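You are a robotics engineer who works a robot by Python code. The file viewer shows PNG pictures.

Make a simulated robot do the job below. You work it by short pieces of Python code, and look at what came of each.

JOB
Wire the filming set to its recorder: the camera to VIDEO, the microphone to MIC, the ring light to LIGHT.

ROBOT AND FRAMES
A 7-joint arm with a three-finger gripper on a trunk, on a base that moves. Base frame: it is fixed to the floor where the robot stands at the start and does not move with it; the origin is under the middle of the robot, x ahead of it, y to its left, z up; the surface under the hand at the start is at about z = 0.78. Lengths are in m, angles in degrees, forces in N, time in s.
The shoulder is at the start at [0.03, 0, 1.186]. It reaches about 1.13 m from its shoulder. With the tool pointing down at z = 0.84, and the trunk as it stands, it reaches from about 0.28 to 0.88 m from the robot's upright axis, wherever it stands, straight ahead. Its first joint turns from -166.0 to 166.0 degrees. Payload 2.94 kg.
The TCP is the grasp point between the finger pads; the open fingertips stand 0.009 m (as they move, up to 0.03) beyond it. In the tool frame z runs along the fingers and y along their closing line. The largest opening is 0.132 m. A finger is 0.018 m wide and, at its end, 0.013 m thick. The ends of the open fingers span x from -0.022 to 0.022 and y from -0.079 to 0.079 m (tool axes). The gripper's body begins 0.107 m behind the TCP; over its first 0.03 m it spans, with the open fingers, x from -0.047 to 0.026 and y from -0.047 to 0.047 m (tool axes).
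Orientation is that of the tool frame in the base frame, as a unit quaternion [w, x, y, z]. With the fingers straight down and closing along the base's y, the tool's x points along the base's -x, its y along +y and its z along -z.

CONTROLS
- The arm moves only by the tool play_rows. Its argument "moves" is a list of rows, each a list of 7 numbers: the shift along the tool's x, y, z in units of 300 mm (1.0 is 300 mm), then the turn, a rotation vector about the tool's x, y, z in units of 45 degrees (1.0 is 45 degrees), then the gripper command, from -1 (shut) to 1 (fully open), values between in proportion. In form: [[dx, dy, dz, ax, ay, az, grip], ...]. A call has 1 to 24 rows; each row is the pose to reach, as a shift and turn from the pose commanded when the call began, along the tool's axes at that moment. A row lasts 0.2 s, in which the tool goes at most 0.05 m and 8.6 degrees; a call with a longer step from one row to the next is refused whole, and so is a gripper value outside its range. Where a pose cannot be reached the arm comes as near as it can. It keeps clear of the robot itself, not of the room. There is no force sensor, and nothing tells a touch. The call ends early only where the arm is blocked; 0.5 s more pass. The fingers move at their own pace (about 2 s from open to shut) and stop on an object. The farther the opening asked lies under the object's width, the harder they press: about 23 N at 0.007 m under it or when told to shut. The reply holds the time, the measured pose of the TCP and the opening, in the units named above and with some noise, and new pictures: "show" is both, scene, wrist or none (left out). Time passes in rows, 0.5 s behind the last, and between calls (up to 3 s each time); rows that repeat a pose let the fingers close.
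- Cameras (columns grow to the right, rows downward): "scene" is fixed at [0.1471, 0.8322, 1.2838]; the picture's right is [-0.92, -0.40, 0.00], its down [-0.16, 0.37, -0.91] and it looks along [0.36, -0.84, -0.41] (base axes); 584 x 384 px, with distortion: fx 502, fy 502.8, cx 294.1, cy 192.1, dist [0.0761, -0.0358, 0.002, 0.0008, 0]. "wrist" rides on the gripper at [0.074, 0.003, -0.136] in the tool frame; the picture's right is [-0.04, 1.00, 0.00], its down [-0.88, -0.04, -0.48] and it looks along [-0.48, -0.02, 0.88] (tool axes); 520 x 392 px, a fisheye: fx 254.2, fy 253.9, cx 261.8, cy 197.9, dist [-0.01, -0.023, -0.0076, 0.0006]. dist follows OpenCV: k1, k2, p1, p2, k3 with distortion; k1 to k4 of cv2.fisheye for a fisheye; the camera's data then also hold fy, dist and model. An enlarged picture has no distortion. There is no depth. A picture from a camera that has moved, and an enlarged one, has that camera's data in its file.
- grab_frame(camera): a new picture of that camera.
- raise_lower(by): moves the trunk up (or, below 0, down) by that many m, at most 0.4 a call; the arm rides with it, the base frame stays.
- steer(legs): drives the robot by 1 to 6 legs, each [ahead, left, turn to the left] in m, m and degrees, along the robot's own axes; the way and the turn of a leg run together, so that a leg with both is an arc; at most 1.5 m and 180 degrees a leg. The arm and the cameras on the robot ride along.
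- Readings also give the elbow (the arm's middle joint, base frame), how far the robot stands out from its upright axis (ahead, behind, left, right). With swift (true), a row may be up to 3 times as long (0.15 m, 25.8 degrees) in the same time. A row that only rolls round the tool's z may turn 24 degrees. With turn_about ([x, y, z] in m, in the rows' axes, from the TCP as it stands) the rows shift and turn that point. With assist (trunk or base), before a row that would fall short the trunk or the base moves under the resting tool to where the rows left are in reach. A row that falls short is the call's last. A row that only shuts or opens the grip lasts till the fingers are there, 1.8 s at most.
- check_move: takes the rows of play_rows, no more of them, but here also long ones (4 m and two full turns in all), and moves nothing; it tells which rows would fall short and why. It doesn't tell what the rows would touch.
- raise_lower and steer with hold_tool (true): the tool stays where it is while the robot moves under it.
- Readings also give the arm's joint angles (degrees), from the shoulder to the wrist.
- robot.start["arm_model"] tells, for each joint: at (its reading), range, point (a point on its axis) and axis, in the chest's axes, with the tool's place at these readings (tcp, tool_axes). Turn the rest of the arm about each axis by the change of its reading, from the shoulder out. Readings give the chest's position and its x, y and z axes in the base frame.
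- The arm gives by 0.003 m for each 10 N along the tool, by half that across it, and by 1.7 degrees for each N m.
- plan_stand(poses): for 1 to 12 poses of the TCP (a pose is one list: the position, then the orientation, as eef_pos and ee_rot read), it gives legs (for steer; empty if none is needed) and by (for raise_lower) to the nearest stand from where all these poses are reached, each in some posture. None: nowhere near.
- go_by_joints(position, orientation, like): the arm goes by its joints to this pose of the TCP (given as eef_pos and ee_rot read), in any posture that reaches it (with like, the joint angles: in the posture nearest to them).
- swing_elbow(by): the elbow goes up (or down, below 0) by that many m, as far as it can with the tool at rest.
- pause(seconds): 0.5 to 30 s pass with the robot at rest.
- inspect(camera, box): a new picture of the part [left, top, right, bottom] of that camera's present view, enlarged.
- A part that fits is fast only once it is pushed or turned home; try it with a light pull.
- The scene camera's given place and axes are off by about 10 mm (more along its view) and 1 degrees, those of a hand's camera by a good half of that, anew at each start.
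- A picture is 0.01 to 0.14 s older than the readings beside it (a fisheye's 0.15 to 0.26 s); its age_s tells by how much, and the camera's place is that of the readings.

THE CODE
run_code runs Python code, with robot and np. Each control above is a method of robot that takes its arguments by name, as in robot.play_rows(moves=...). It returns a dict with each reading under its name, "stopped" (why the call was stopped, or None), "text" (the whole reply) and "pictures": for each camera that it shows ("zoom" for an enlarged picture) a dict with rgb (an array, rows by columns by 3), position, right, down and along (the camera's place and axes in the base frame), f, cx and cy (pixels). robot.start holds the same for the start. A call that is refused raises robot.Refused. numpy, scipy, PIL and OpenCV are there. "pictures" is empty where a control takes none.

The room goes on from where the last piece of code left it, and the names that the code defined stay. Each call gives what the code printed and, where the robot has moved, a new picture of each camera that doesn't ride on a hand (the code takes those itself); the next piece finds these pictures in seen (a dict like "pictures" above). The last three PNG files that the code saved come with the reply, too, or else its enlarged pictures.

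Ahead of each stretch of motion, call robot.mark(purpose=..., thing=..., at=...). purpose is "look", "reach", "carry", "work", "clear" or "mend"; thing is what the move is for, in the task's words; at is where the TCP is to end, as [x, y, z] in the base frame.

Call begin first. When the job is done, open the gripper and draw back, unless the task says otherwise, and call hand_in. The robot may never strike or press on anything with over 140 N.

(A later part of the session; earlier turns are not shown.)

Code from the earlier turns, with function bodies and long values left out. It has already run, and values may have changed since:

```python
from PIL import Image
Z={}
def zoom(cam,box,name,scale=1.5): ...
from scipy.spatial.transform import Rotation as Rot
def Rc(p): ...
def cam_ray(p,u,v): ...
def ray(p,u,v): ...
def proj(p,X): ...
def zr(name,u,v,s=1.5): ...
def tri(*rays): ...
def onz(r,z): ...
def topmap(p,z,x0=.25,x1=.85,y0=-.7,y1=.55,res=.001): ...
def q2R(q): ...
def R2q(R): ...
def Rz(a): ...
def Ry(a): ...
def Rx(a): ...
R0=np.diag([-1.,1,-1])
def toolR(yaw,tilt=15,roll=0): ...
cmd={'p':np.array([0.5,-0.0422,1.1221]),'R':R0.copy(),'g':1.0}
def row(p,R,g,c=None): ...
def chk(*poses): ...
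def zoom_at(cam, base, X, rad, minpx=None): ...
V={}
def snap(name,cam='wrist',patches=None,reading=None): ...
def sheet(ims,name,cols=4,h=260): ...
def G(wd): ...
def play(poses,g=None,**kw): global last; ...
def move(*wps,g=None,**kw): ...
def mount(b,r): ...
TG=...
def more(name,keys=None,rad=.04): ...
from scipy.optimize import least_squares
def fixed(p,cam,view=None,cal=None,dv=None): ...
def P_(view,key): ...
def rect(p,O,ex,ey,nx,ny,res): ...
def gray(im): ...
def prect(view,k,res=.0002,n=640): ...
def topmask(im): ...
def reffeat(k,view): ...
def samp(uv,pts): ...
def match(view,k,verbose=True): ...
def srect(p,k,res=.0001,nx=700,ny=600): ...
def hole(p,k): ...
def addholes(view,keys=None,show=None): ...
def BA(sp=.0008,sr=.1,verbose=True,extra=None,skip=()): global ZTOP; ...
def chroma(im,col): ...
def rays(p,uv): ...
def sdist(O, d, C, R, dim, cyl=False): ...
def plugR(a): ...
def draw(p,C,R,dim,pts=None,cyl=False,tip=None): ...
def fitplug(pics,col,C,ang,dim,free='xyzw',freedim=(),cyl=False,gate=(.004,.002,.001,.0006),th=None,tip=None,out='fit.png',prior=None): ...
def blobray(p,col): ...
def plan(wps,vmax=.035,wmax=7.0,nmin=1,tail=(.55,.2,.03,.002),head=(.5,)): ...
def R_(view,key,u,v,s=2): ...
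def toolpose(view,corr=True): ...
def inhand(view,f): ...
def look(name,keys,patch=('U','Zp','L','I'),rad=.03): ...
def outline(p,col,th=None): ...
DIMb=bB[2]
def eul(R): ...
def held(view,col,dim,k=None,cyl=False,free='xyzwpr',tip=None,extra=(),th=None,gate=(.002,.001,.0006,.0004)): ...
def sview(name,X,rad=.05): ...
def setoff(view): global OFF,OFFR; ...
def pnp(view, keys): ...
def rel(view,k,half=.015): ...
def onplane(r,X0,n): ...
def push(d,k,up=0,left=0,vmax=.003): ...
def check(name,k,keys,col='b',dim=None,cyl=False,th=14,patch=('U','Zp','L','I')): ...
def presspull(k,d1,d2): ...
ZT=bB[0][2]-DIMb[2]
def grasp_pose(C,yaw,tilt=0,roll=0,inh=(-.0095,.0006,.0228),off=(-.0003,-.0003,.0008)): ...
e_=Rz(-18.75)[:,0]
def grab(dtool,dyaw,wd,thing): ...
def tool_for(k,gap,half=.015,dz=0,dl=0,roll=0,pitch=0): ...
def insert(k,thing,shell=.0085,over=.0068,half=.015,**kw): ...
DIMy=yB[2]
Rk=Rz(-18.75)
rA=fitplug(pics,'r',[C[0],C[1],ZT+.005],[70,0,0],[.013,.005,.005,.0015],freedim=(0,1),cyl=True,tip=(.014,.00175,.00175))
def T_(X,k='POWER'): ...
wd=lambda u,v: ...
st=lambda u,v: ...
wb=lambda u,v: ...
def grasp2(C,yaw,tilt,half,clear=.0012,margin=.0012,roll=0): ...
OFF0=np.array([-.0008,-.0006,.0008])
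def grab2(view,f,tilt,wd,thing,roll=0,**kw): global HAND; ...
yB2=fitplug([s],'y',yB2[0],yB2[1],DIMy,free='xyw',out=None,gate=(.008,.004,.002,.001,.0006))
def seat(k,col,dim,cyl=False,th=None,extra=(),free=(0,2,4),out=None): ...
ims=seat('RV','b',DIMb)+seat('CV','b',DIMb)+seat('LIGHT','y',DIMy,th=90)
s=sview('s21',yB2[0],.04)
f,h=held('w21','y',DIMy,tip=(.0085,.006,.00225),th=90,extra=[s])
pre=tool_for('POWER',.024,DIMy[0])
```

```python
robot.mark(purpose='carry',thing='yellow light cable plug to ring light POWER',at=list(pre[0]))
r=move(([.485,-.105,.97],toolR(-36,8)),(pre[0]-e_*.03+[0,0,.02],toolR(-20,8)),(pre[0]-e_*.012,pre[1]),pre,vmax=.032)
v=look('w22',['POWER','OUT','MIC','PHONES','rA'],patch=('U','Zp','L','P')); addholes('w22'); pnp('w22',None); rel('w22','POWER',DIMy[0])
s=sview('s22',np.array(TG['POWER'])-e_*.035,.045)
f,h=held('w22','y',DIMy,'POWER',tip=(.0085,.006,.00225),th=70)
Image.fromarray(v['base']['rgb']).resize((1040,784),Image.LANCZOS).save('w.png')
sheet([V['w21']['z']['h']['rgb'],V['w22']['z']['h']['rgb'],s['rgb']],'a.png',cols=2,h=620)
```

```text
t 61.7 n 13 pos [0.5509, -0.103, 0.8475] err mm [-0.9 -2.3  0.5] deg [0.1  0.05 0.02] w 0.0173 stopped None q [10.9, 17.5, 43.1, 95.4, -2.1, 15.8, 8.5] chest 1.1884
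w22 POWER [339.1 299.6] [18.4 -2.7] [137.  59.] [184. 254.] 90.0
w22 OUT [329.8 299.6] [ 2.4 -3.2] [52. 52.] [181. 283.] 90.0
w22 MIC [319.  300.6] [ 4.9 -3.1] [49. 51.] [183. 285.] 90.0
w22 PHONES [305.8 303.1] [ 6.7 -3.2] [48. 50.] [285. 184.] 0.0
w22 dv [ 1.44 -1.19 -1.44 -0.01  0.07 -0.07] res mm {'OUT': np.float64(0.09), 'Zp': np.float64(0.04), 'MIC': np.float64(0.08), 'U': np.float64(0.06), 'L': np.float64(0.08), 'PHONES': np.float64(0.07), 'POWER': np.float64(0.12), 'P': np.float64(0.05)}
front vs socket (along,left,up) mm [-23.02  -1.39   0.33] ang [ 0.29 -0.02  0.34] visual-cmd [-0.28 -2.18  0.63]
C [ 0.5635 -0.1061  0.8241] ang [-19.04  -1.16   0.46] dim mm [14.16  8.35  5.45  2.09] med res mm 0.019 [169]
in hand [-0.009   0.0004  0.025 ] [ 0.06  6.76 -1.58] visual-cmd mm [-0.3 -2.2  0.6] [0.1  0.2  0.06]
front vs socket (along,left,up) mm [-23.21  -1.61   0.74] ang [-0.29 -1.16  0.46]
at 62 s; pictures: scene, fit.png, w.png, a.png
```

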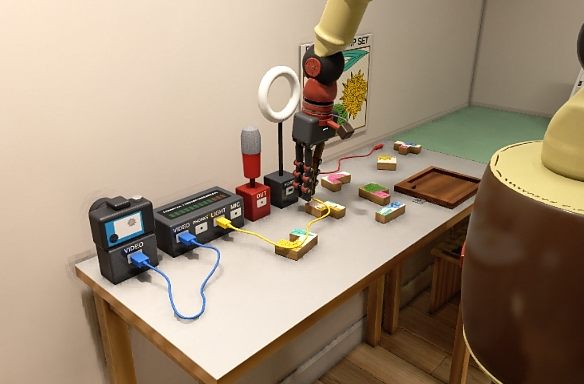

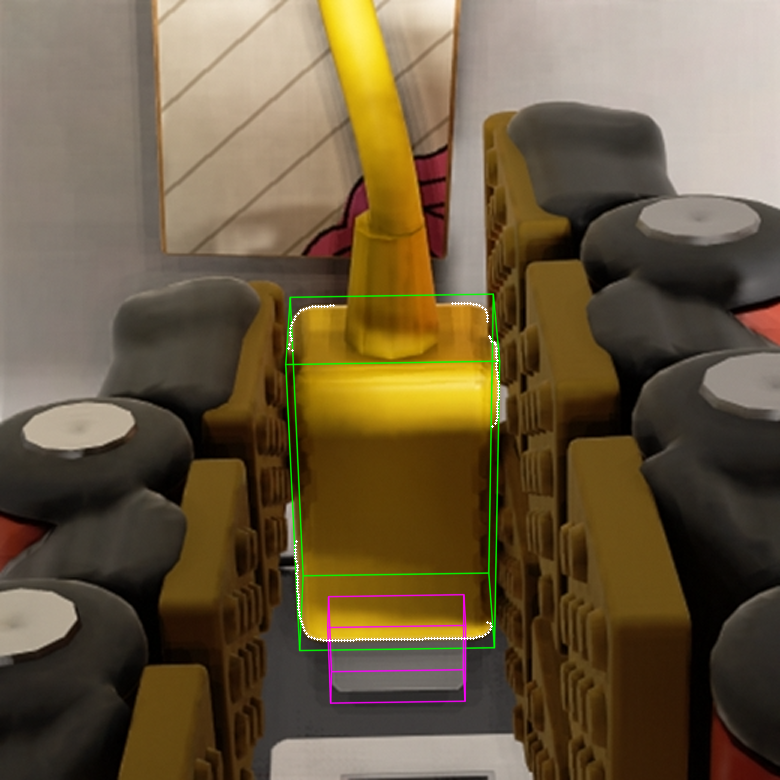

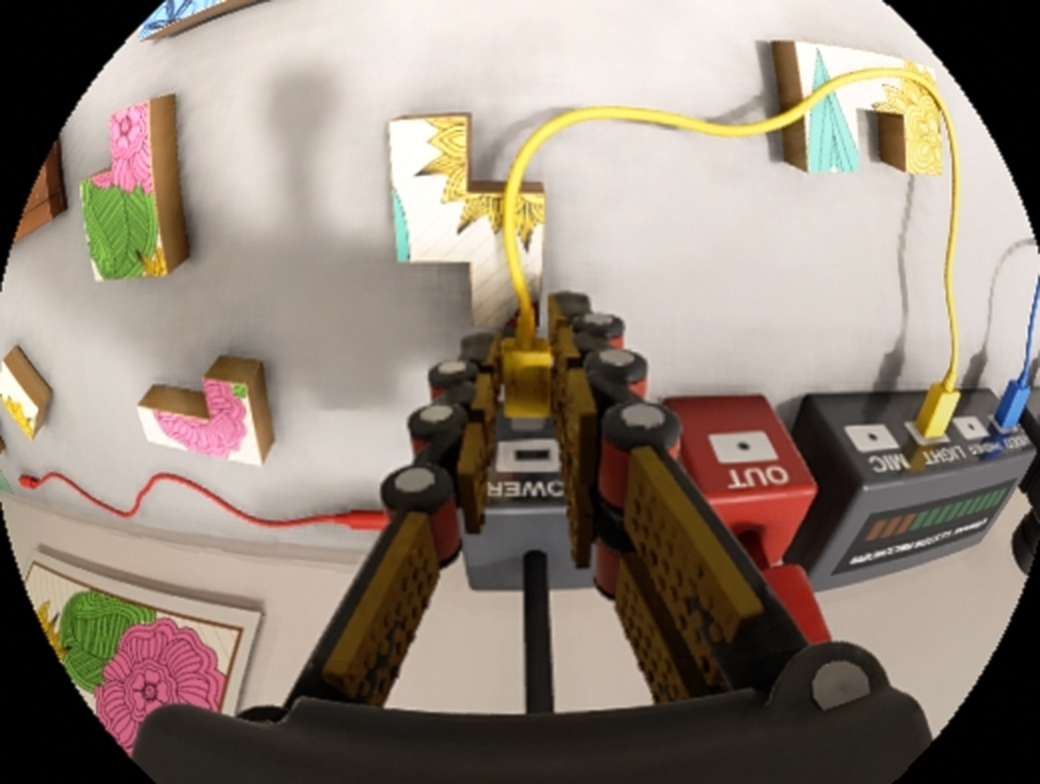

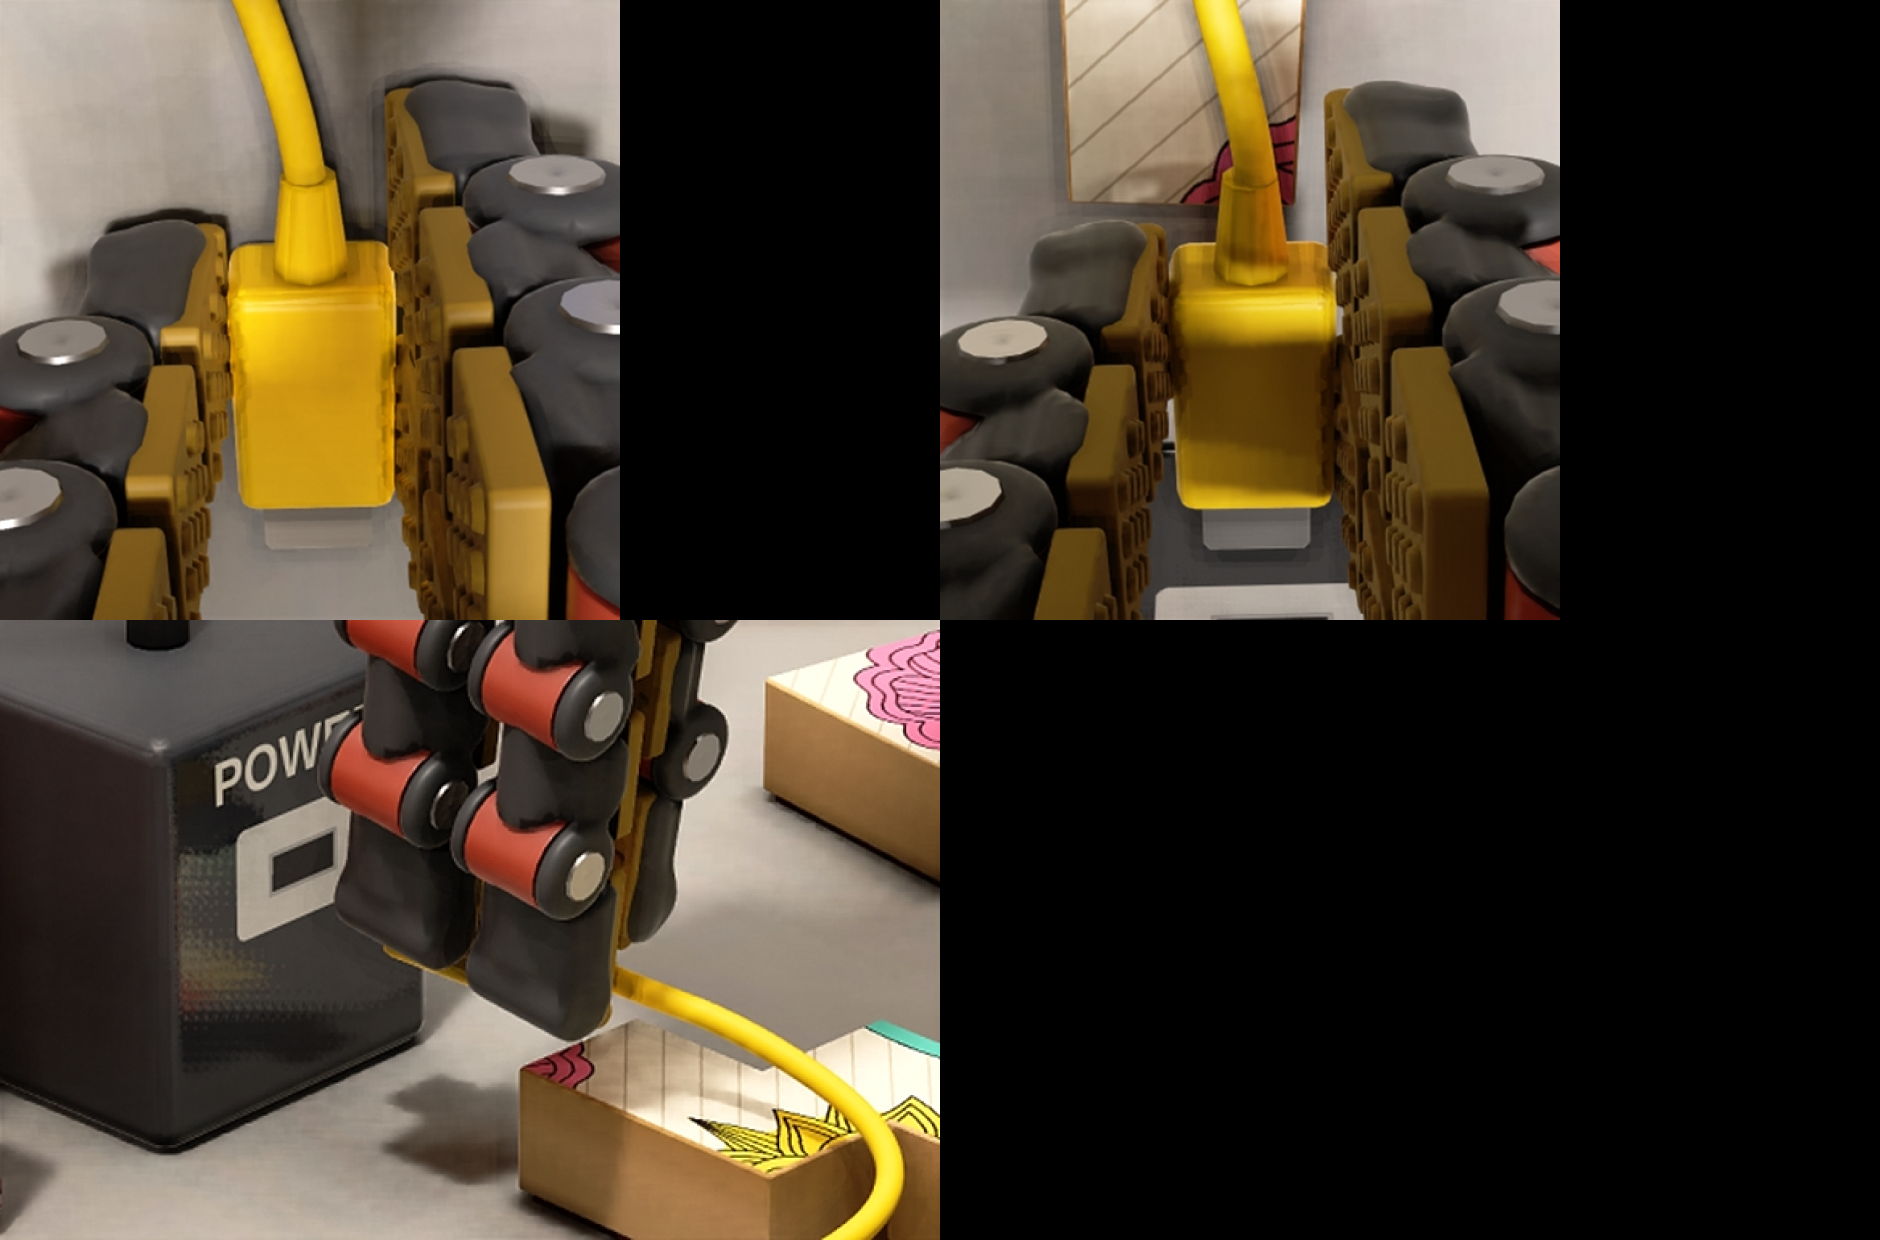

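```python
HAND=(np.array([-.0091,.0004,.0251]),R0@Rot.from_rotvec([0,7.5,-1.55],degrees=True).as_matrix())
setoff('w22')
t=tool_for('POWER',.011,DIMy[0])
robot.mark(purpose='carry',thing='yellow light cable plug to ring light POWER',at=list(t[0]))
r=move(t,vmax=.009,tail=(.4,.05,.002))
v=look('w23',['POWER','OUT','MIC','PHONES'],patch=('U','Zp','L','P')); addholes('w23',['OUT','MIC','PHONES']); pnp('w23',None); rel('w23','POWER',DIMy[0])
zoom('wrist',[220,165,310,255],'h',1.5); zoom('scene',[250,50,370,150],'s',1.5);
```

```text
t 62.9 n 5 pos [0.5616, -0.1052, 0.8488] err mm [-2.4 -2.1  2.1] deg [ 0.18  0.13 -0.15] w 0.0173 stopped None q [10.8, 18.9, 42.3, 93.6, -2.9, 17.5, 9.3] chest 1.1884
w23 OUT [354.2 291.9] [ 2.5 -3. ] [55. 54.] [279. 179.] -0.0
w23 MIC [354.5 292.5] [ 4.8 -3.3] [49. 51.] [180. 279.] 90.0
w23 PHONES [357.4 292.2] [ 7.2 -3.7] [48. 47.] [181. 281.] 90.0
w23 dv [ 0.36  0.12 -0.34  0.03  0.09  0.07] res mm {'Zp': np.float64(0.05), 'MIC': np.float64(0.05), 'U': np.float64(0.05), 'L': np.float64(0.05), 'PHONES': np.float64(0.07), 'OUT': np.float64(0.1), 'P': np.float64(0.04)}
front vs socket (along,left,up) mm [-11.48   0.51   0.33] ang [-0.29  0.01  0.  ] visual-cmd [-0.53 -1.41  0.96]
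at 63 s; pictures: scene, h.png, s.png
```

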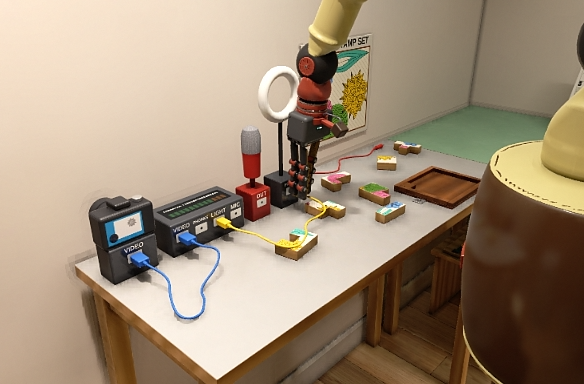

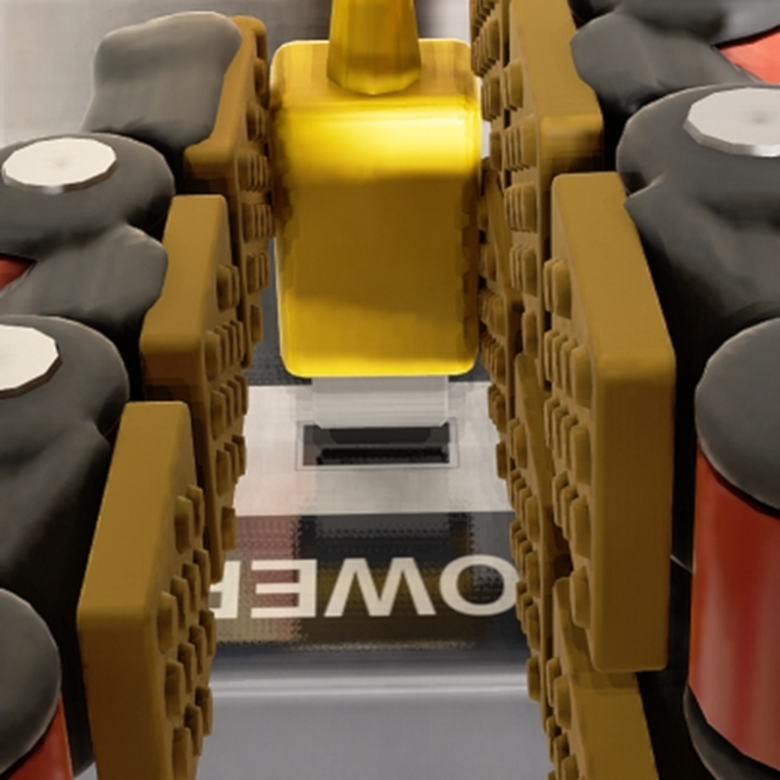

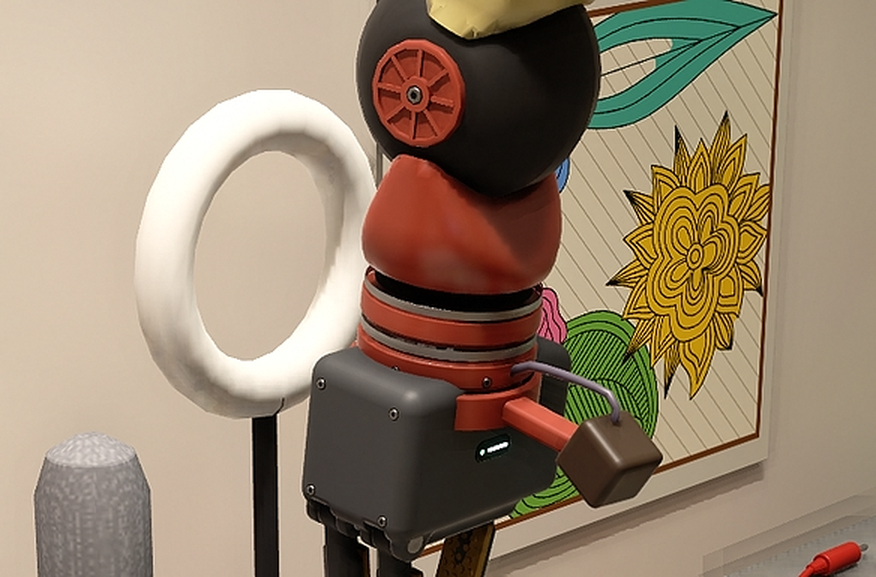

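```python
setoff('w23')
r=insert('POWER','yellow light cable plug into ring light POWER',half=DIMy[0],shell=.008,dz=.0002,dl=.0001,pitch=-.3,over=.0072)
v=look('w24',['OUT','MIC','PHONES'],patch=('U','Zp','L','P')); addholes('w24'); pnp('w24',None); rel('w24','POWER',DIMy[0])
f,h=held('w24','y',DIMy,'POWER',free='xyw',th=70); print(last['chest position'])
zoom('wrist',[220,165,310,255],'h',1.5);
```

```text
t 65.0 n 10 pos [0.5754, -0.1094, 0.8488] err mm [-6.   0.2  2.4] deg [ 0.1   0.92 -0.1 ] w 0.0173 stopped None q [10.9, 20.9, 41.3, 91.3, -3.0, 19.5, 8.9] chest 1.1885
w24 OUT [329.8 349.1] [ 3.1 -3.6] [62. 59.] [185. 286.] 90.0
w24 MIC [306.6 350.7] [ 5.4 -3.7] [52. 53.] [288. 186.] -0.0
w24 PHONES [280.3 351.3] [ 7.7 -4.2] [49. 48.] [189. 293.] 90.0
w24 dv [ 3.4  -0.39  0.43 -0.02 -0.06  0.01] res mm {'Zp': np.float64(0.03), 'MIC': np.float64(0.04), 'U': np.float64(0.06), 'L': np.float64(0.07), 'PHONES': np.float64(0.05), 'OUT': np.float64(0.12), 'P': np.float64(0.05)}
front vs socket (along,left,up) mm [-0.12  0.29  0.15] ang [ 0.15  0.43 -0.26] visual-cmd [-7.1   1.06  1.25]
C [ 0.5863 -0.112   0.8239] ang [-18.91   0.43  -0.26] dim mm [14.16  8.35  5.45  2.09] med res mm 0.036 [175]
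in hand [-0.0095  0.0004  0.0252] [-0.02  7.5  -1.87] visual-cmd mm [-7.1  1.1  1.2] [ 0.09  0.98 -0.08]
front vs socket (along,left,up) mm [0.29 0.19 0.15] ang [-0.16  0.43 -0.26]
[0.0029, 0.0006, 1.1885]
at 65 s; pictures: scene, fit.png, h.png
```

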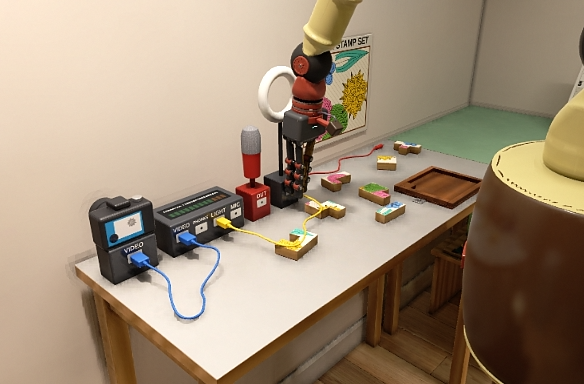

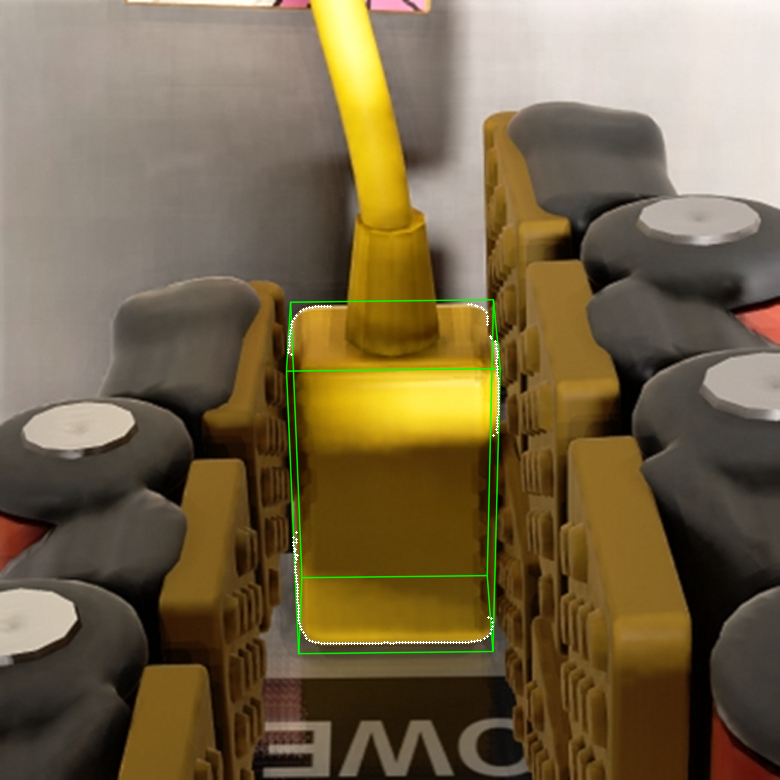

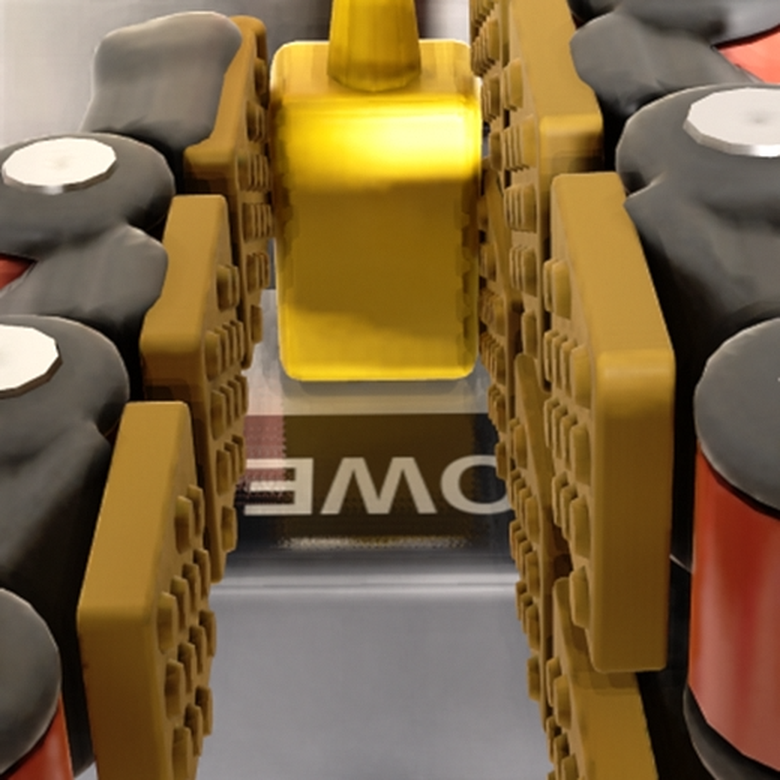

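```python
robot.mark(purpose='work',thing='yellow light cable plug in ring light: light pull',at=list(cmd['p']-e_*.0093))
r=presspull('POWER',0,.0093)
v=look('w25',['OUT','MIC','PHONES','rA'],patch=('U','Zp','L','P')); addholes('w25'); pnp('w25',None); rel('w25','POWER',DIMy[0])
f,h=held('w25','y',DIMy,'POWER',free='xyw',th=70); print(last['chest position'])
zoom('wrist',[220,165,310,255],'h',1.5)
v['z']['wall']=zoom('wrist',[60,220,210,350],'wall',2)
V['s25']={'cam':'scene','base':robot.grab_frame(camera='scene')['pictures']['scene'],'z':{'f':zoom('scene',[262,45,362,165],'s',2)}}
```

```text
t 66.1 n 5 pos [0.5749, -0.1093, 0.8485] err mm [ 2.3 -2.7  2.1] deg [ 0.05 -0.11  0.14] w 0.0173 stopped None q [11.0, 19.8, 41.9, 92.4, -3.1, 17.6, 8.8] chest 1.1883
w25 OUT [343.4 337.5] [ 3.  -3.7] [61. 58.] [181. 283.] 90.0
w25 MIC [326.6 337.8] [ 5.4 -3.8] [51. 49.] [184. 286.] 90.0
w25 PHONES [306.4 337.8] [ 7.7 -4.1] [49. 47.] [186. 290.] 90.0
w25 dv [ 2.97  0.71  1.51 -0.08  0.19 -0.07] res mm {'Zp': np.float64(0.04), 'MIC': np.float64(0.06), 'U': np.float64(0.05), 'L': np.float64(0.07), 'PHONES': np.float64(0.04), 'OUT': np.float64(0.07), 'P': np.float64(0.05)}
front vs socket (along,left,up) mm [-0.13  0.3   0.16] ang [ 0.17 -0.32 -0.18] visual-cmd [ 1.39 -1.86  0.92]
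C [ 0.5863 -0.112   0.8237] ang [-18.83  -0.32  -0.18] dim mm [14.16  8.35  5.45  2.09] med res mm 0.034 [172]
in hand [-0.0095  0.0004  0.0252] [-0.02  7.5  -1.8 ] visual-cmd mm [ 1.4 -1.9  0.9] [-0.08  0.24 -0.06]
front vs socket (along,left,up) mm [0.24 0.21 0.16] ang [-0.08 -0.32 -0.18]
[0.0062, -0.0006, 1.1883]
at 66 s; pictures: scene, h.png, wall.png, s.png
```

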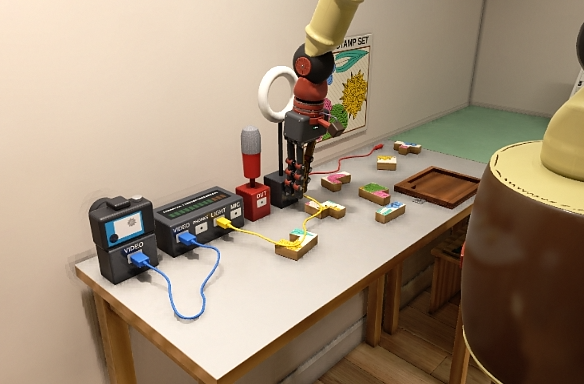

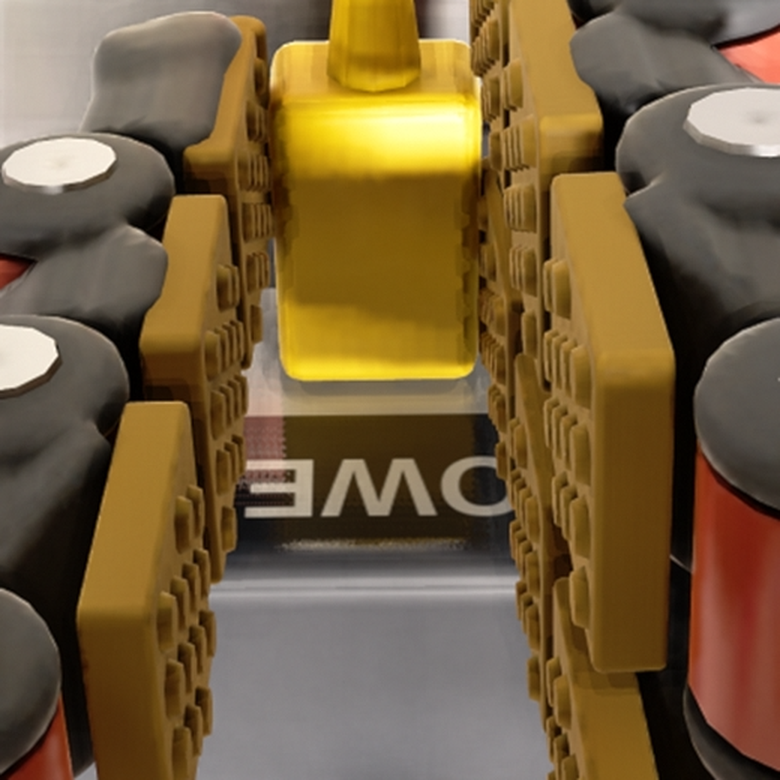

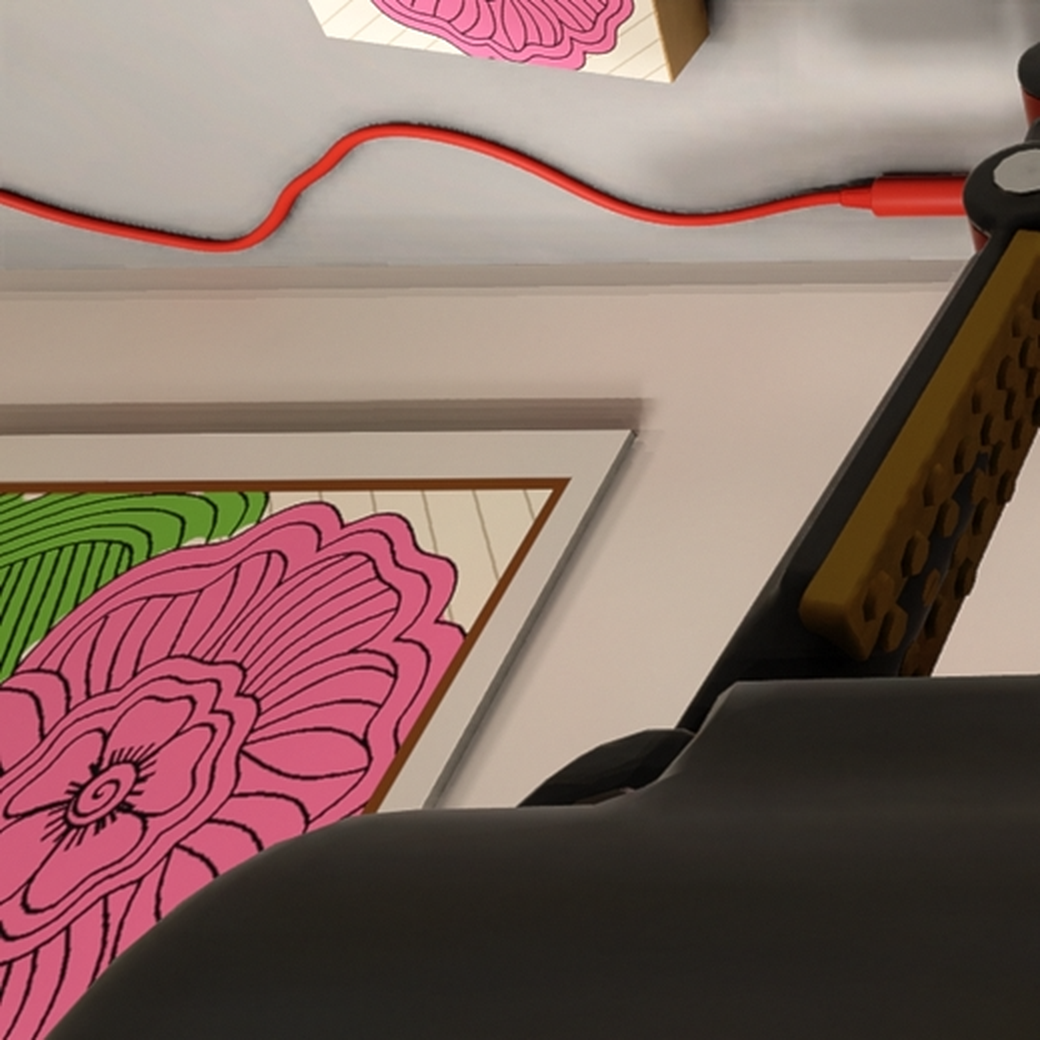

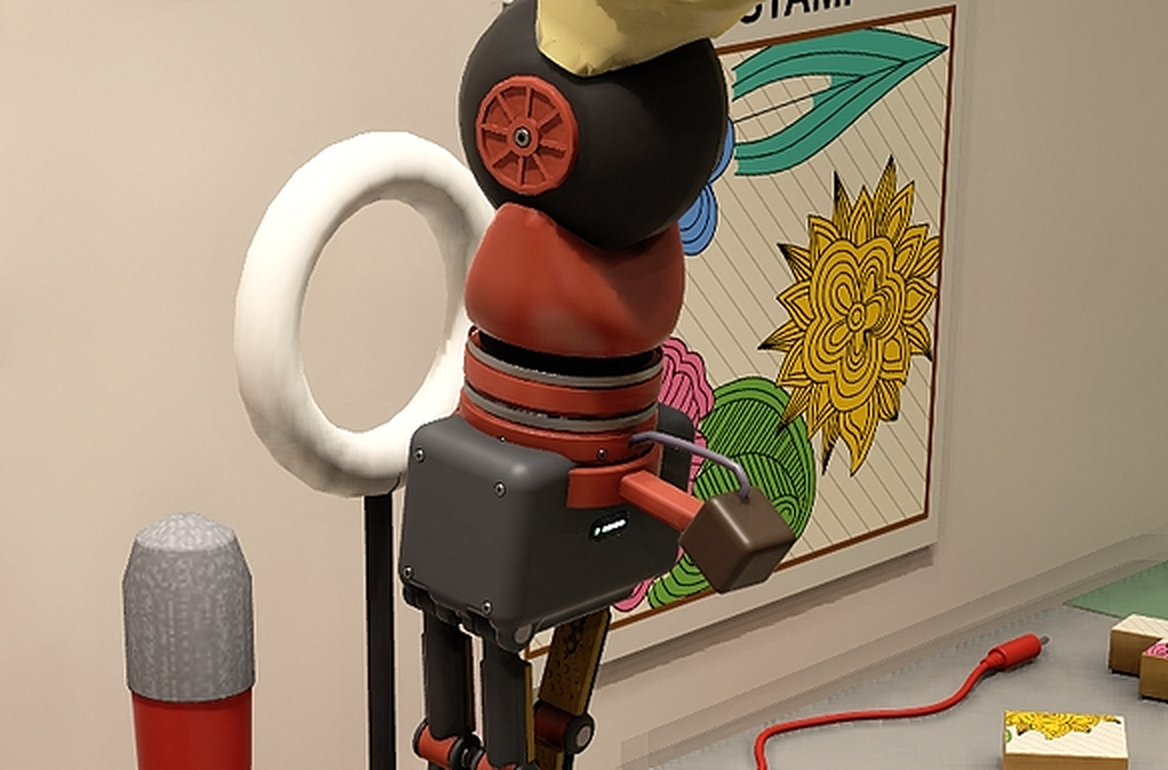

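```python
for a,b in [((571,479),(722,446)),((103,797),(795,305)),((632,431),(707,474))]:
    X,e=tri(R_('w25','wall',*a),st(*b)); print('poster',T_(X),e)
def toolray(r,view):
    p,R=toolpose(view); return R.T@(r[0]-p),R.T@r[1]
for a,b in [((500,489),(278,277)),((419,455),(241,238)),((487,607),(268,458)),((408,572),(233,411))]:
    print('screw',tri(toolray(R_('s25','f',*a),'w25'),toolray(R_('s1','g2',*b,1.5),'w1')))
p,R=toolpose('w25'); W=p-R[:,2]*.268
n=W-P_('s25','f')['position']
a=onplane(R_('s25','f',460,110),W,n); b=onplane(R_('s25','f',728,110),W,n); print('wrist ball',np.linalg.norm(a-b)/2,R.T@((a+b)/2-p))
W=p-R[:,2]*.21
a=onplane(R_('s25','f',465,295),W,n); b=onplane(R_('s25','f',684,295),W,n); print('cuff',np.linalg.norm(a-b)/2,R.T@((a+b)/2-p))
a=onplane(R_('s25','f',560,10),W,n); b=onplane(R_('s25','f',750,10),W,n)
pics=[P_('w1','rA'),fixed(Z['redw'],'wrist','w0'),P_('w25','wall'),P_('w22','rA')]
rA=fitplug(pics,'r',rA[0],rA[1],[.014,.0057,.0057,.0005],freedim=(0,1),cyl=True,tip=(.014,.00175,.00175),gate=(.002,.001,.0006,.0004)); print(T_(rA[0]))
```

```text
poster [ 0.1215 -0.1769  0.068 ] [0.0001, 0.0001]
poster [ 0.129  -0.2445  0.1317] [0.0007, 0.0007]
poster [ 0.1289 -0.1729  0.0508] [0.0, 0.0]
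screw (array([ 0.0176,  0.0451, -0.1657]), [0.0008, 0.0008])
screw (array([-0.017 ,  0.0449, -0.1655]), [0.0007, 0.0007])
screw (array([ 0.0172,  0.0449, -0.1255]), [0.0007, 0.0007])
screw (array([-0.0172,  0.0447, -0.1256]), [0.001, 0.001])
wrist ball 0.041058612756163446 [ 0.0003 -0.0018 -0.2725]
cuff 0.03452121451051166 [ 0.0008 -0.002  -0.2138]
C [ 0.6484 -0.23    0.7892] ang [71.08  0.    0.  ] dim mm [13.83  5.81  5.7   0.5 ] med res mm 0.061 [106, 65, 43, 156]
[ 0.0828 -0.0916  0.0047]
at 66 s; pictures: fit.png
```

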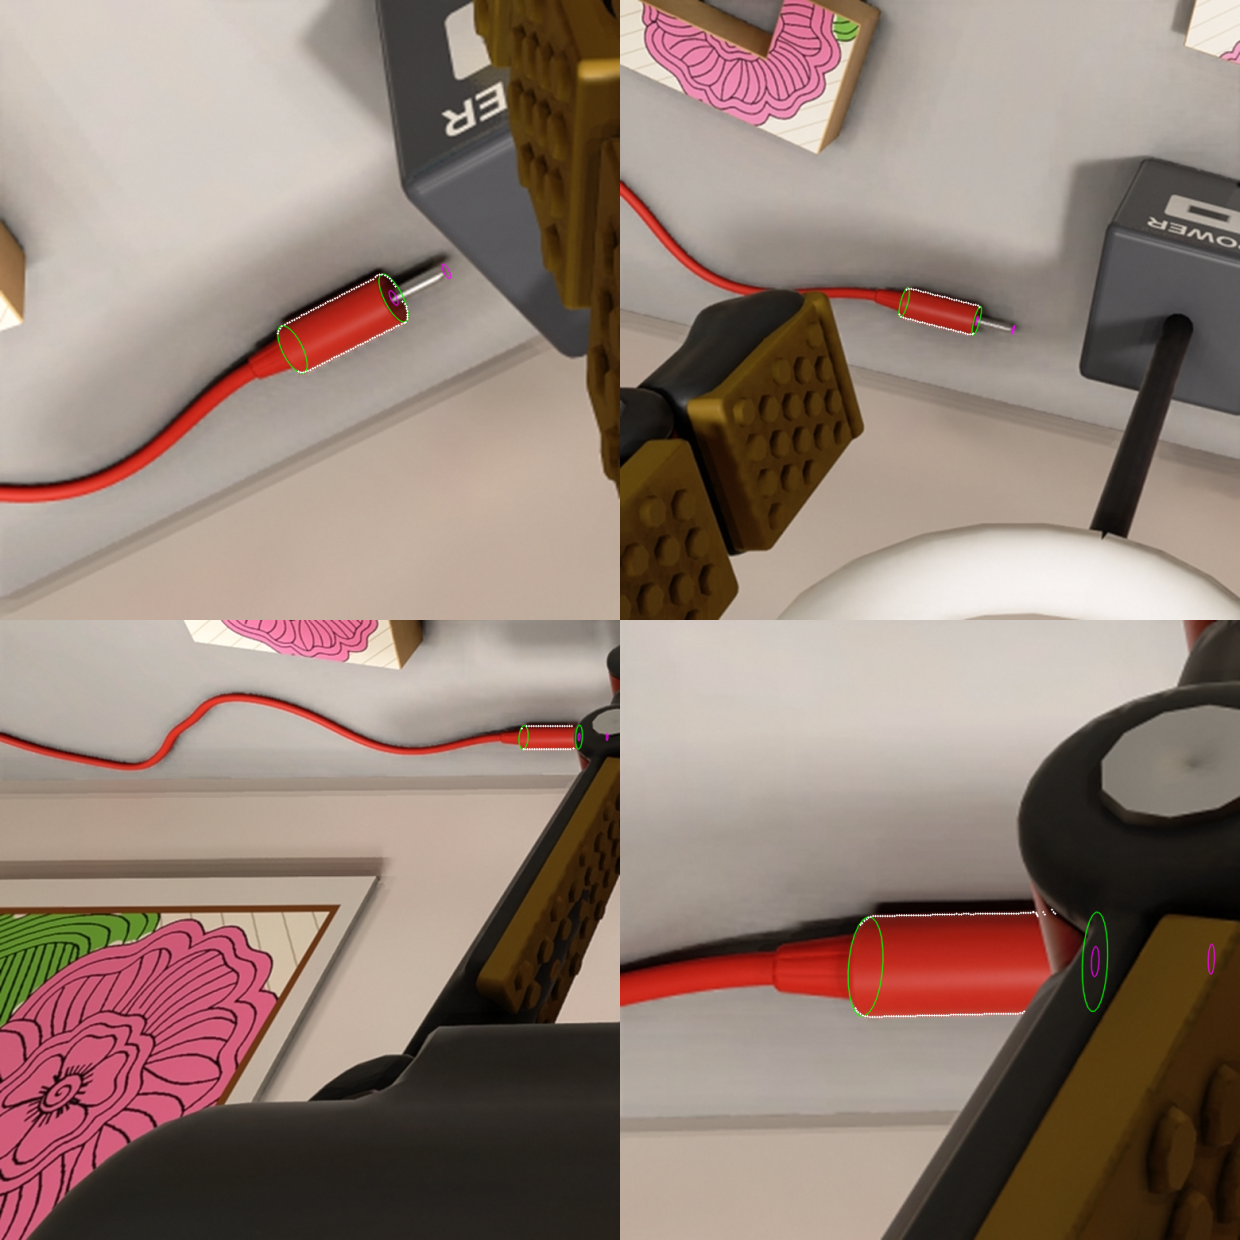

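```python
X,e=tri(R_('w25','wall',103,797),wb(178,437)); print('poster by wrist views',T_(X),e)
DIMr=np.array([.0139,.0058,.0058,.0005])
def boxpts(x0,x1,y0,y1,z0,z1,n=7):
    return np.array([[x,y,z] for x in np.linspace(x0,x1,n) for y in np.linspace(y0,y1,n) for z in np.linspace(z0,z1,n)])
HP=np.r_[boxpts(-.027,.027,-.047,.047,-.178,-.107),boxpts(-.048,-.026,-.022,.022,-.16,-.107),boxpts(.03,.092,-.02,.02,-.17,-.12,4),boxpts(-.024,.024,-.04,.04,-.107,-.045),boxpts(-.024,.024,-.034,.034,-.045,0.0,4)]
HS=[(np.array([0,0,z]),r_) for z,r_ in [(-.185,.034),(-.2,.035),(-.215,.036),(-.23,.036),(-.2725,.043)]]
O_=np.r_[TG['POWER'][:2],ZT]; mo=Rk.T@(np.r_[TG['OUT'][:2],ZT]-O_)
def clearance(p,R):
    pts=[p+HP@R.T]; rad=[np.zeros(len(HP))]
    for c,r_ in HS: pts.append([p+R@c]); rad.append([r_])
    W=p-R[:,2]*.2725; d=-W*[1,1,0]; d/=np.linalg.norm(d); d=d*np.cos(.6)+[0,0,np.sin(.6)]
    for s in (.03,.06,.1,.15): pts.append([W+d*s]); rad.append([.043+s*.08])
    Q=(np.concatenate(pts)-O_)@Rk; rad=np.concatenate(rad)
    ring=np.hypot(np.hypot(Q[:,1],Q[:,2]-.255)-.05,Q[:,0]-.03)-.014
    pol=np.hypot(np.hypot(Q[:,0]-.03,Q[:,1]),np.maximum(Q[:,2]-.2,0))-.005
    mi=np.hypot(np.hypot(Q[:,0]-mo[0]-.028,Q[:,1]-mo[1]),np.maximum(Q[:,2]-.185,0))-.0215
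    return np.array([(x-rad).min() for x in (ring,pol,mi,.127-Q[:,0])])
def pathclear(ps): c=np.array([clearance(p,R) for p,R in ps]); print('min clearance mm ring,pole,mic,wall',(c.min(0)*1000).round(0),'at',c.argmin(0),'of',len(ps))
def TB(e,l,z): return O_*[1,1,0]+Rk@[e,l,z]
def grasp_r(C,yaw,tilt,roll,depth=.0032,fw=None):
    R=toolR(yaw,tilt,roll); th=np.radians(tilt)
    fw=fw or max(.022*np.cos(th)+.0262*np.sin(th)+.0014,.024*np.cos(th)-.005*np.sin(th)+.001)
    Rp=Rz(yaw)@Rx(roll); z=(.026-depth)*np.cos(th)
    return np.array(C)+Rp@np.array([DIMr[0]-fw,-.0005,z]),R
print('now',clearance(cmd['p'],cmd['R']))
for tilt,roll in [(3,-6),(4,-6),(3,-7),(5,-6)]:
    gp=grasp_r(rA[0],71.1,tilt,roll); print(tilt,roll,gp[0],clearance(*gp)*1000)
gp=grasp_r(rA[0],71.1,3.5,-6)
l_=Rk[:,1]
hov=(gp[0]-OFF0-gp[1][:,2]*.03-l_*.008,gp[1])
wps=[(cmd['p']-e_*.016+[0,0,.028],cmd['R']),(TB(-.055,-.08,.895),toolR(8,6,-1)),(TB(0,-.15,.895),toolR(48,5,-4)),(TB(.058,-.145,.87),toolR(68,4,-6)),hov]
ps=plan(wps,vmax=.03); pathclear(ps); print(np.array([clearance(*x) for x in ps]).round(3))
print(robot.check_move(moves=[row(p,R,0) for p,R in ps[:24]])['text'])
```

```text
poster by wrist views [ 0.1295 -0.2428  0.1316] [0.0009, 0.0009]
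now [0.0158 0.0212 0.0406 0.1224]
3 -6 [ 0.6431 -0.2397  0.8119] [ 19.7693  57.5505 129.8799  10.471 ]
4 -6 [ 0.6429 -0.2401  0.8119] [ 23.8913  59.7844 132.1978  10.4133]
3 -7 [ 0.6427 -0.2395  0.8119] [ 18.1907  56.9462 129.5966  12.1932]
5 -6 [ 0.6428 -0.2405  0.8118] [ 28.0399  62.0321 134.5222  10.3515]
min clearance mm ring,pole,mic,wall [21. 29. 46. 13.] at [18  0  0 18] of 19
[[0.022 0.029 0.046 0.13 ]
 [0.03  0.041 0.058 0.141]
 [0.034 0.051 0.078 0.145]
 [0.038 0.062 0.103 0.146]
 [0.041 0.072 0.124 0.142]
 [0.042 0.078 0.136 0.136]
 [0.044 0.085 0.147 0.13 ]
 [0.047 0.092 0.157 0.119]
 [0.05  0.098 0.166 0.107]
 [0.053 0.104 0.173 0.096]
 [0.054 0.107 0.178 0.086]
 [0.052 0.107 0.179 0.073]
 [0.047 0.102 0.176 0.053]
 [0.043 0.098 0.172 0.034]
 [0.032 0.085 0.158 0.021]
 [0.023 0.072 0.145 0.015]
 [0.021 0.068 0.14  0.013]
 [0.021 0.067 0.14  0.013]
 [0.021 0.067 0.14  0.013]]
every row is in reach
at 66 s; pictures: scene
```

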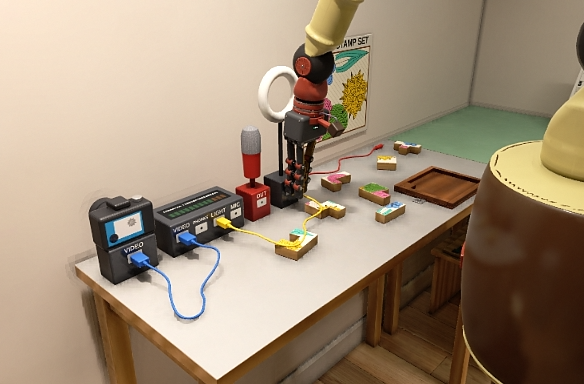

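```python
robot.mark(purpose='clear',thing='yellow light cable plug in ring light',at=list(wps[0][0]))
r=play([(cmd['p']+e_*.0015,cmd['R'])],g=G(.030))
robot.mark(purpose='reach',thing='red microphone cable plug',at=list(gp[0]))
ps=plan(wps,vmax=.028)
r=play(ps,g=[G(.030)]*4+[G(.023)]*(len(ps)-4))
TG['rA']=list(rA[0])
v=look('w26',['rA'],patch=('U','Zp','L','P','I')); pnp('w26',None)
Image.fromarray(v['base']['rgb']).resize((1040,784),Image.LANCZOS).save('w.png')
p,R=toolpose('w26'); print(p-cmd['p'],Rot.from_matrix(R@cmd['R'].T).as_rotvec(degrees=True))
f=fitplug([P_('w26','rA')],'r',rA[0],rA[1],DIMr,free='xyzw',cyl=True,out=None); 
rA=fitplug([P_('w26','rA')]+pics,'r',rA[0],rA[1],DIMr,free='xyzwp',freedim=(0,1),cyl=True,tip=(.014,.00175,.00175),gate=(.002,.001,.0006,.0004),out=None)
f=fitplug([P_('w26','rA')],'r',rA[0],rA[1],rA[2],free='xyw',cyl=True,tip=(.014,.00175,.00175))
```

```text
t 67.1 n 1 pos [0.5755, -0.1096, 0.8484] err mm [ 1.5 -2.5  2. ] deg [-0.07 -0.1   0.14] w 0.0301 stopped None q [11.0, 19.9, 41.9, 92.2, -3.1, 17.8, 8.9] chest 1.1884
t 71.7 n 19 pos [0.6355, -0.2491, 0.8428] err mm [-2.2 -1.5  1.9] deg [ 0.11 -0.17 -0.11] w 0.0231 stopped None q [24.1, 32.2, 37.1, 74.1, 8.3, 30.9, -102.3] chest 1.1888
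w26 dv [ 1.79 -0.8  -0.58 -0.09  0.    0.12] res mm {'Zp': np.float64(0.03), 'L': np.float64(0.03), 'P': np.float64(0.03)}
[ 0.0008 -0.0012  0.0005] [-0.0168 -0.1265 -0.0497]
C [ 0.6476 -0.2304  0.7917] ang [71.27  0.    0.  ] dim mm [13.9  5.8  5.8  0.5] med res mm 0.015 [277]
C [ 0.6482 -0.2294  0.7895] ang [71.28 -0.2   0.  ] dim mm [14.05  5.86  5.8   0.5 ] med res mm 0.026 [277, 93, 62, 39, 156]
C [ 0.6482 -0.2294  0.7895] ang [71.29 -0.2   0.  ] dim mm [14.05  5.86  5.8   0.5 ] med res mm 0.023 [277]
at 72 s; pictures: scene, w.png, fit.png
```

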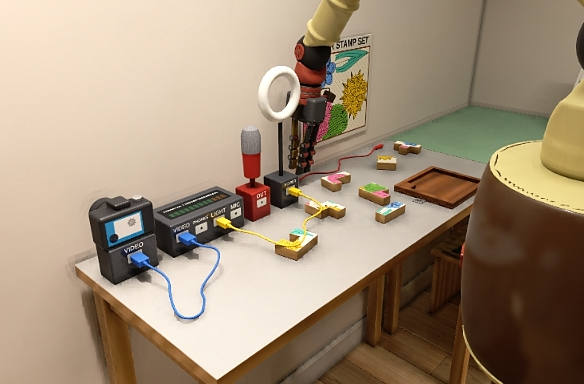

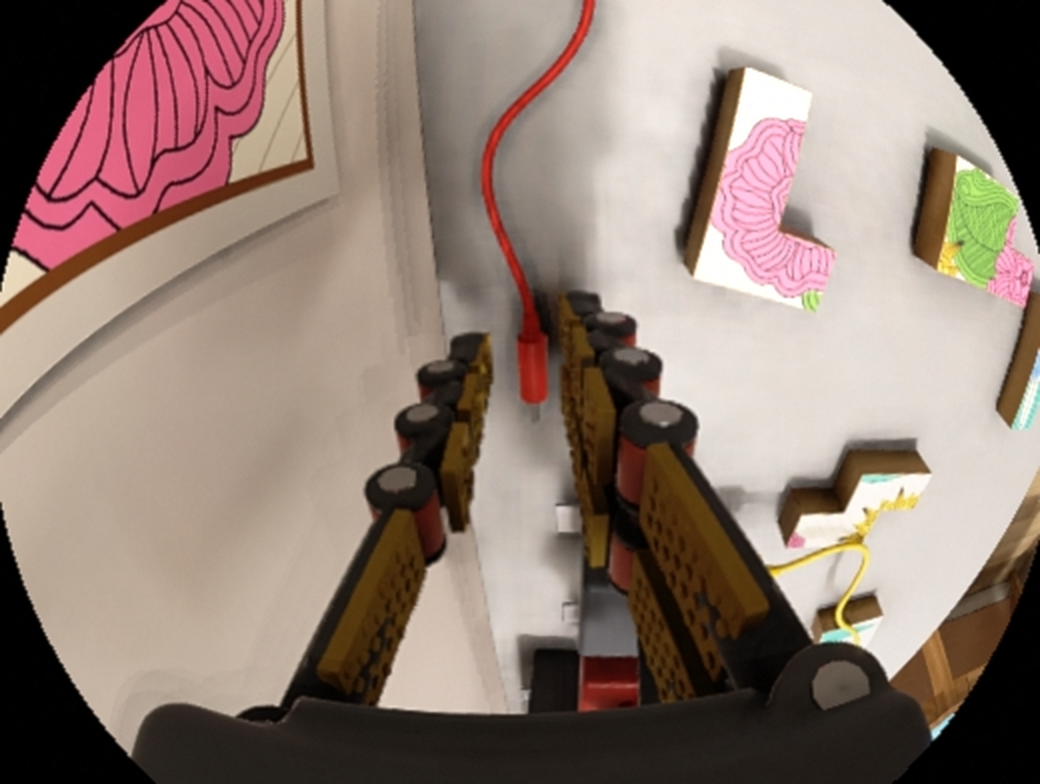

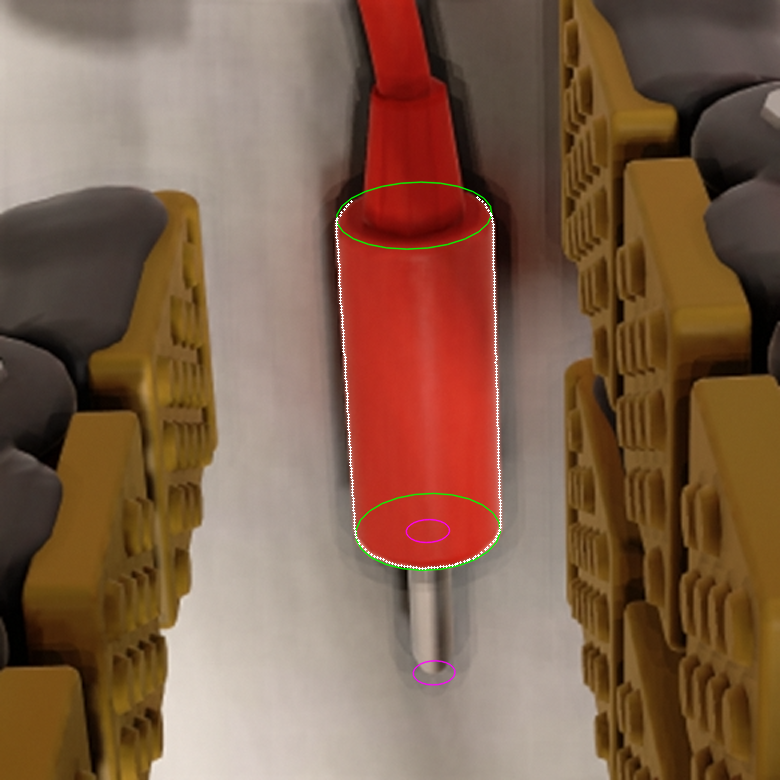

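```python
DIMr=np.array([.01405,.00585,.00585,.0005])
def grab_r(view,f,tilt,roll,depth,thing):
    global HAND
    p,R=toolpose(view); gp=grasp_r(f[0],f[1][0],tilt,roll,depth)
    pg=cmd['p']+gp[0]-p; Rg=gp[1]@R.T@cmd['R']; print('shift',(gp[0]-p).round(4),'clear',clearance(*gp).round(3))
    HAND=(gp[1].T@(f[0]-gp[0]),gp[1].T@Rz(f[1][0])@Rx(roll)); print('expected in hand',HAND[0])
    robot.mark(purpose='reach',thing=thing,at=list(pg))
    ps=plan([(pg-Rg[:,2]*.012,Rg),(pg,Rg)],vmax=.014,tail=(.55,.2,.03))
    return play(ps+[ps[-1]],g=[cmd['g']]*len(ps)+[G(.003)])
r=grab_r('w26',f,3.5,-6,.0028,'red microphone cable plug')
v=look('w27',[],patch=('U','Zp','L','P','I')); pnp('w27',None)
f,h=held('w27','r',DIMr,tip=(.014,.00175,.00175),cyl=True,free='xyw')
f,h=held('w27','r',DIMr,tip=(.014,.00175,.00175),cyl=True,free='xyzwp')
zoom('scene',[265,60,365,200],'s',1.5);
```

```text
shift [ 0.0044  0.0097 -0.0288] clear [0.021 0.058 0.13  0.011]
expected in hand [-0.0095  0.0005  0.0238]
t 73.6 n 6 pos [0.6405, -0.2395, 0.8142] err mm [-1.6 -1.6  2.1] deg [ 0.23  0.08 -0.18] w 0.0106 stopped None q [23.2, 35.1, 37.5, 72.4, 8.4, 29.5, -101.6] chest 1.1888
w27 dv [ 1.71  1.3  -1.17  0.04 -0.02 -0.  ] res mm {'L': np.float64(0.02)}
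C [ 0.6474 -0.2306  0.7916] ang [69.49 -0.17 -5.7 ] dim mm [14.05  5.85  5.85  0.5 ] med res mm 0.048 [174]
in hand [-0.007   0.0007  0.0236] [-0.05  3.66 -1.59] visual-cmd mm [ 1.  -0.2  2.6] [ 0.24  0.1  -0.25]
C [ 0.6502 -0.226   0.7836] ang [70.36 -6.78 -5.7 ] dim mm [14.05  5.85  5.85  0.5 ] med res mm 0.073 [226]
in hand [-0.0117  0.0003  0.0321] [-0.09 -3.   -1.38] visual-cmd mm [ 1.  -0.2  2.6] [ 0.24  0.1  -0.25]
at 74 s; pictures: scene, fit.png, s.png
```

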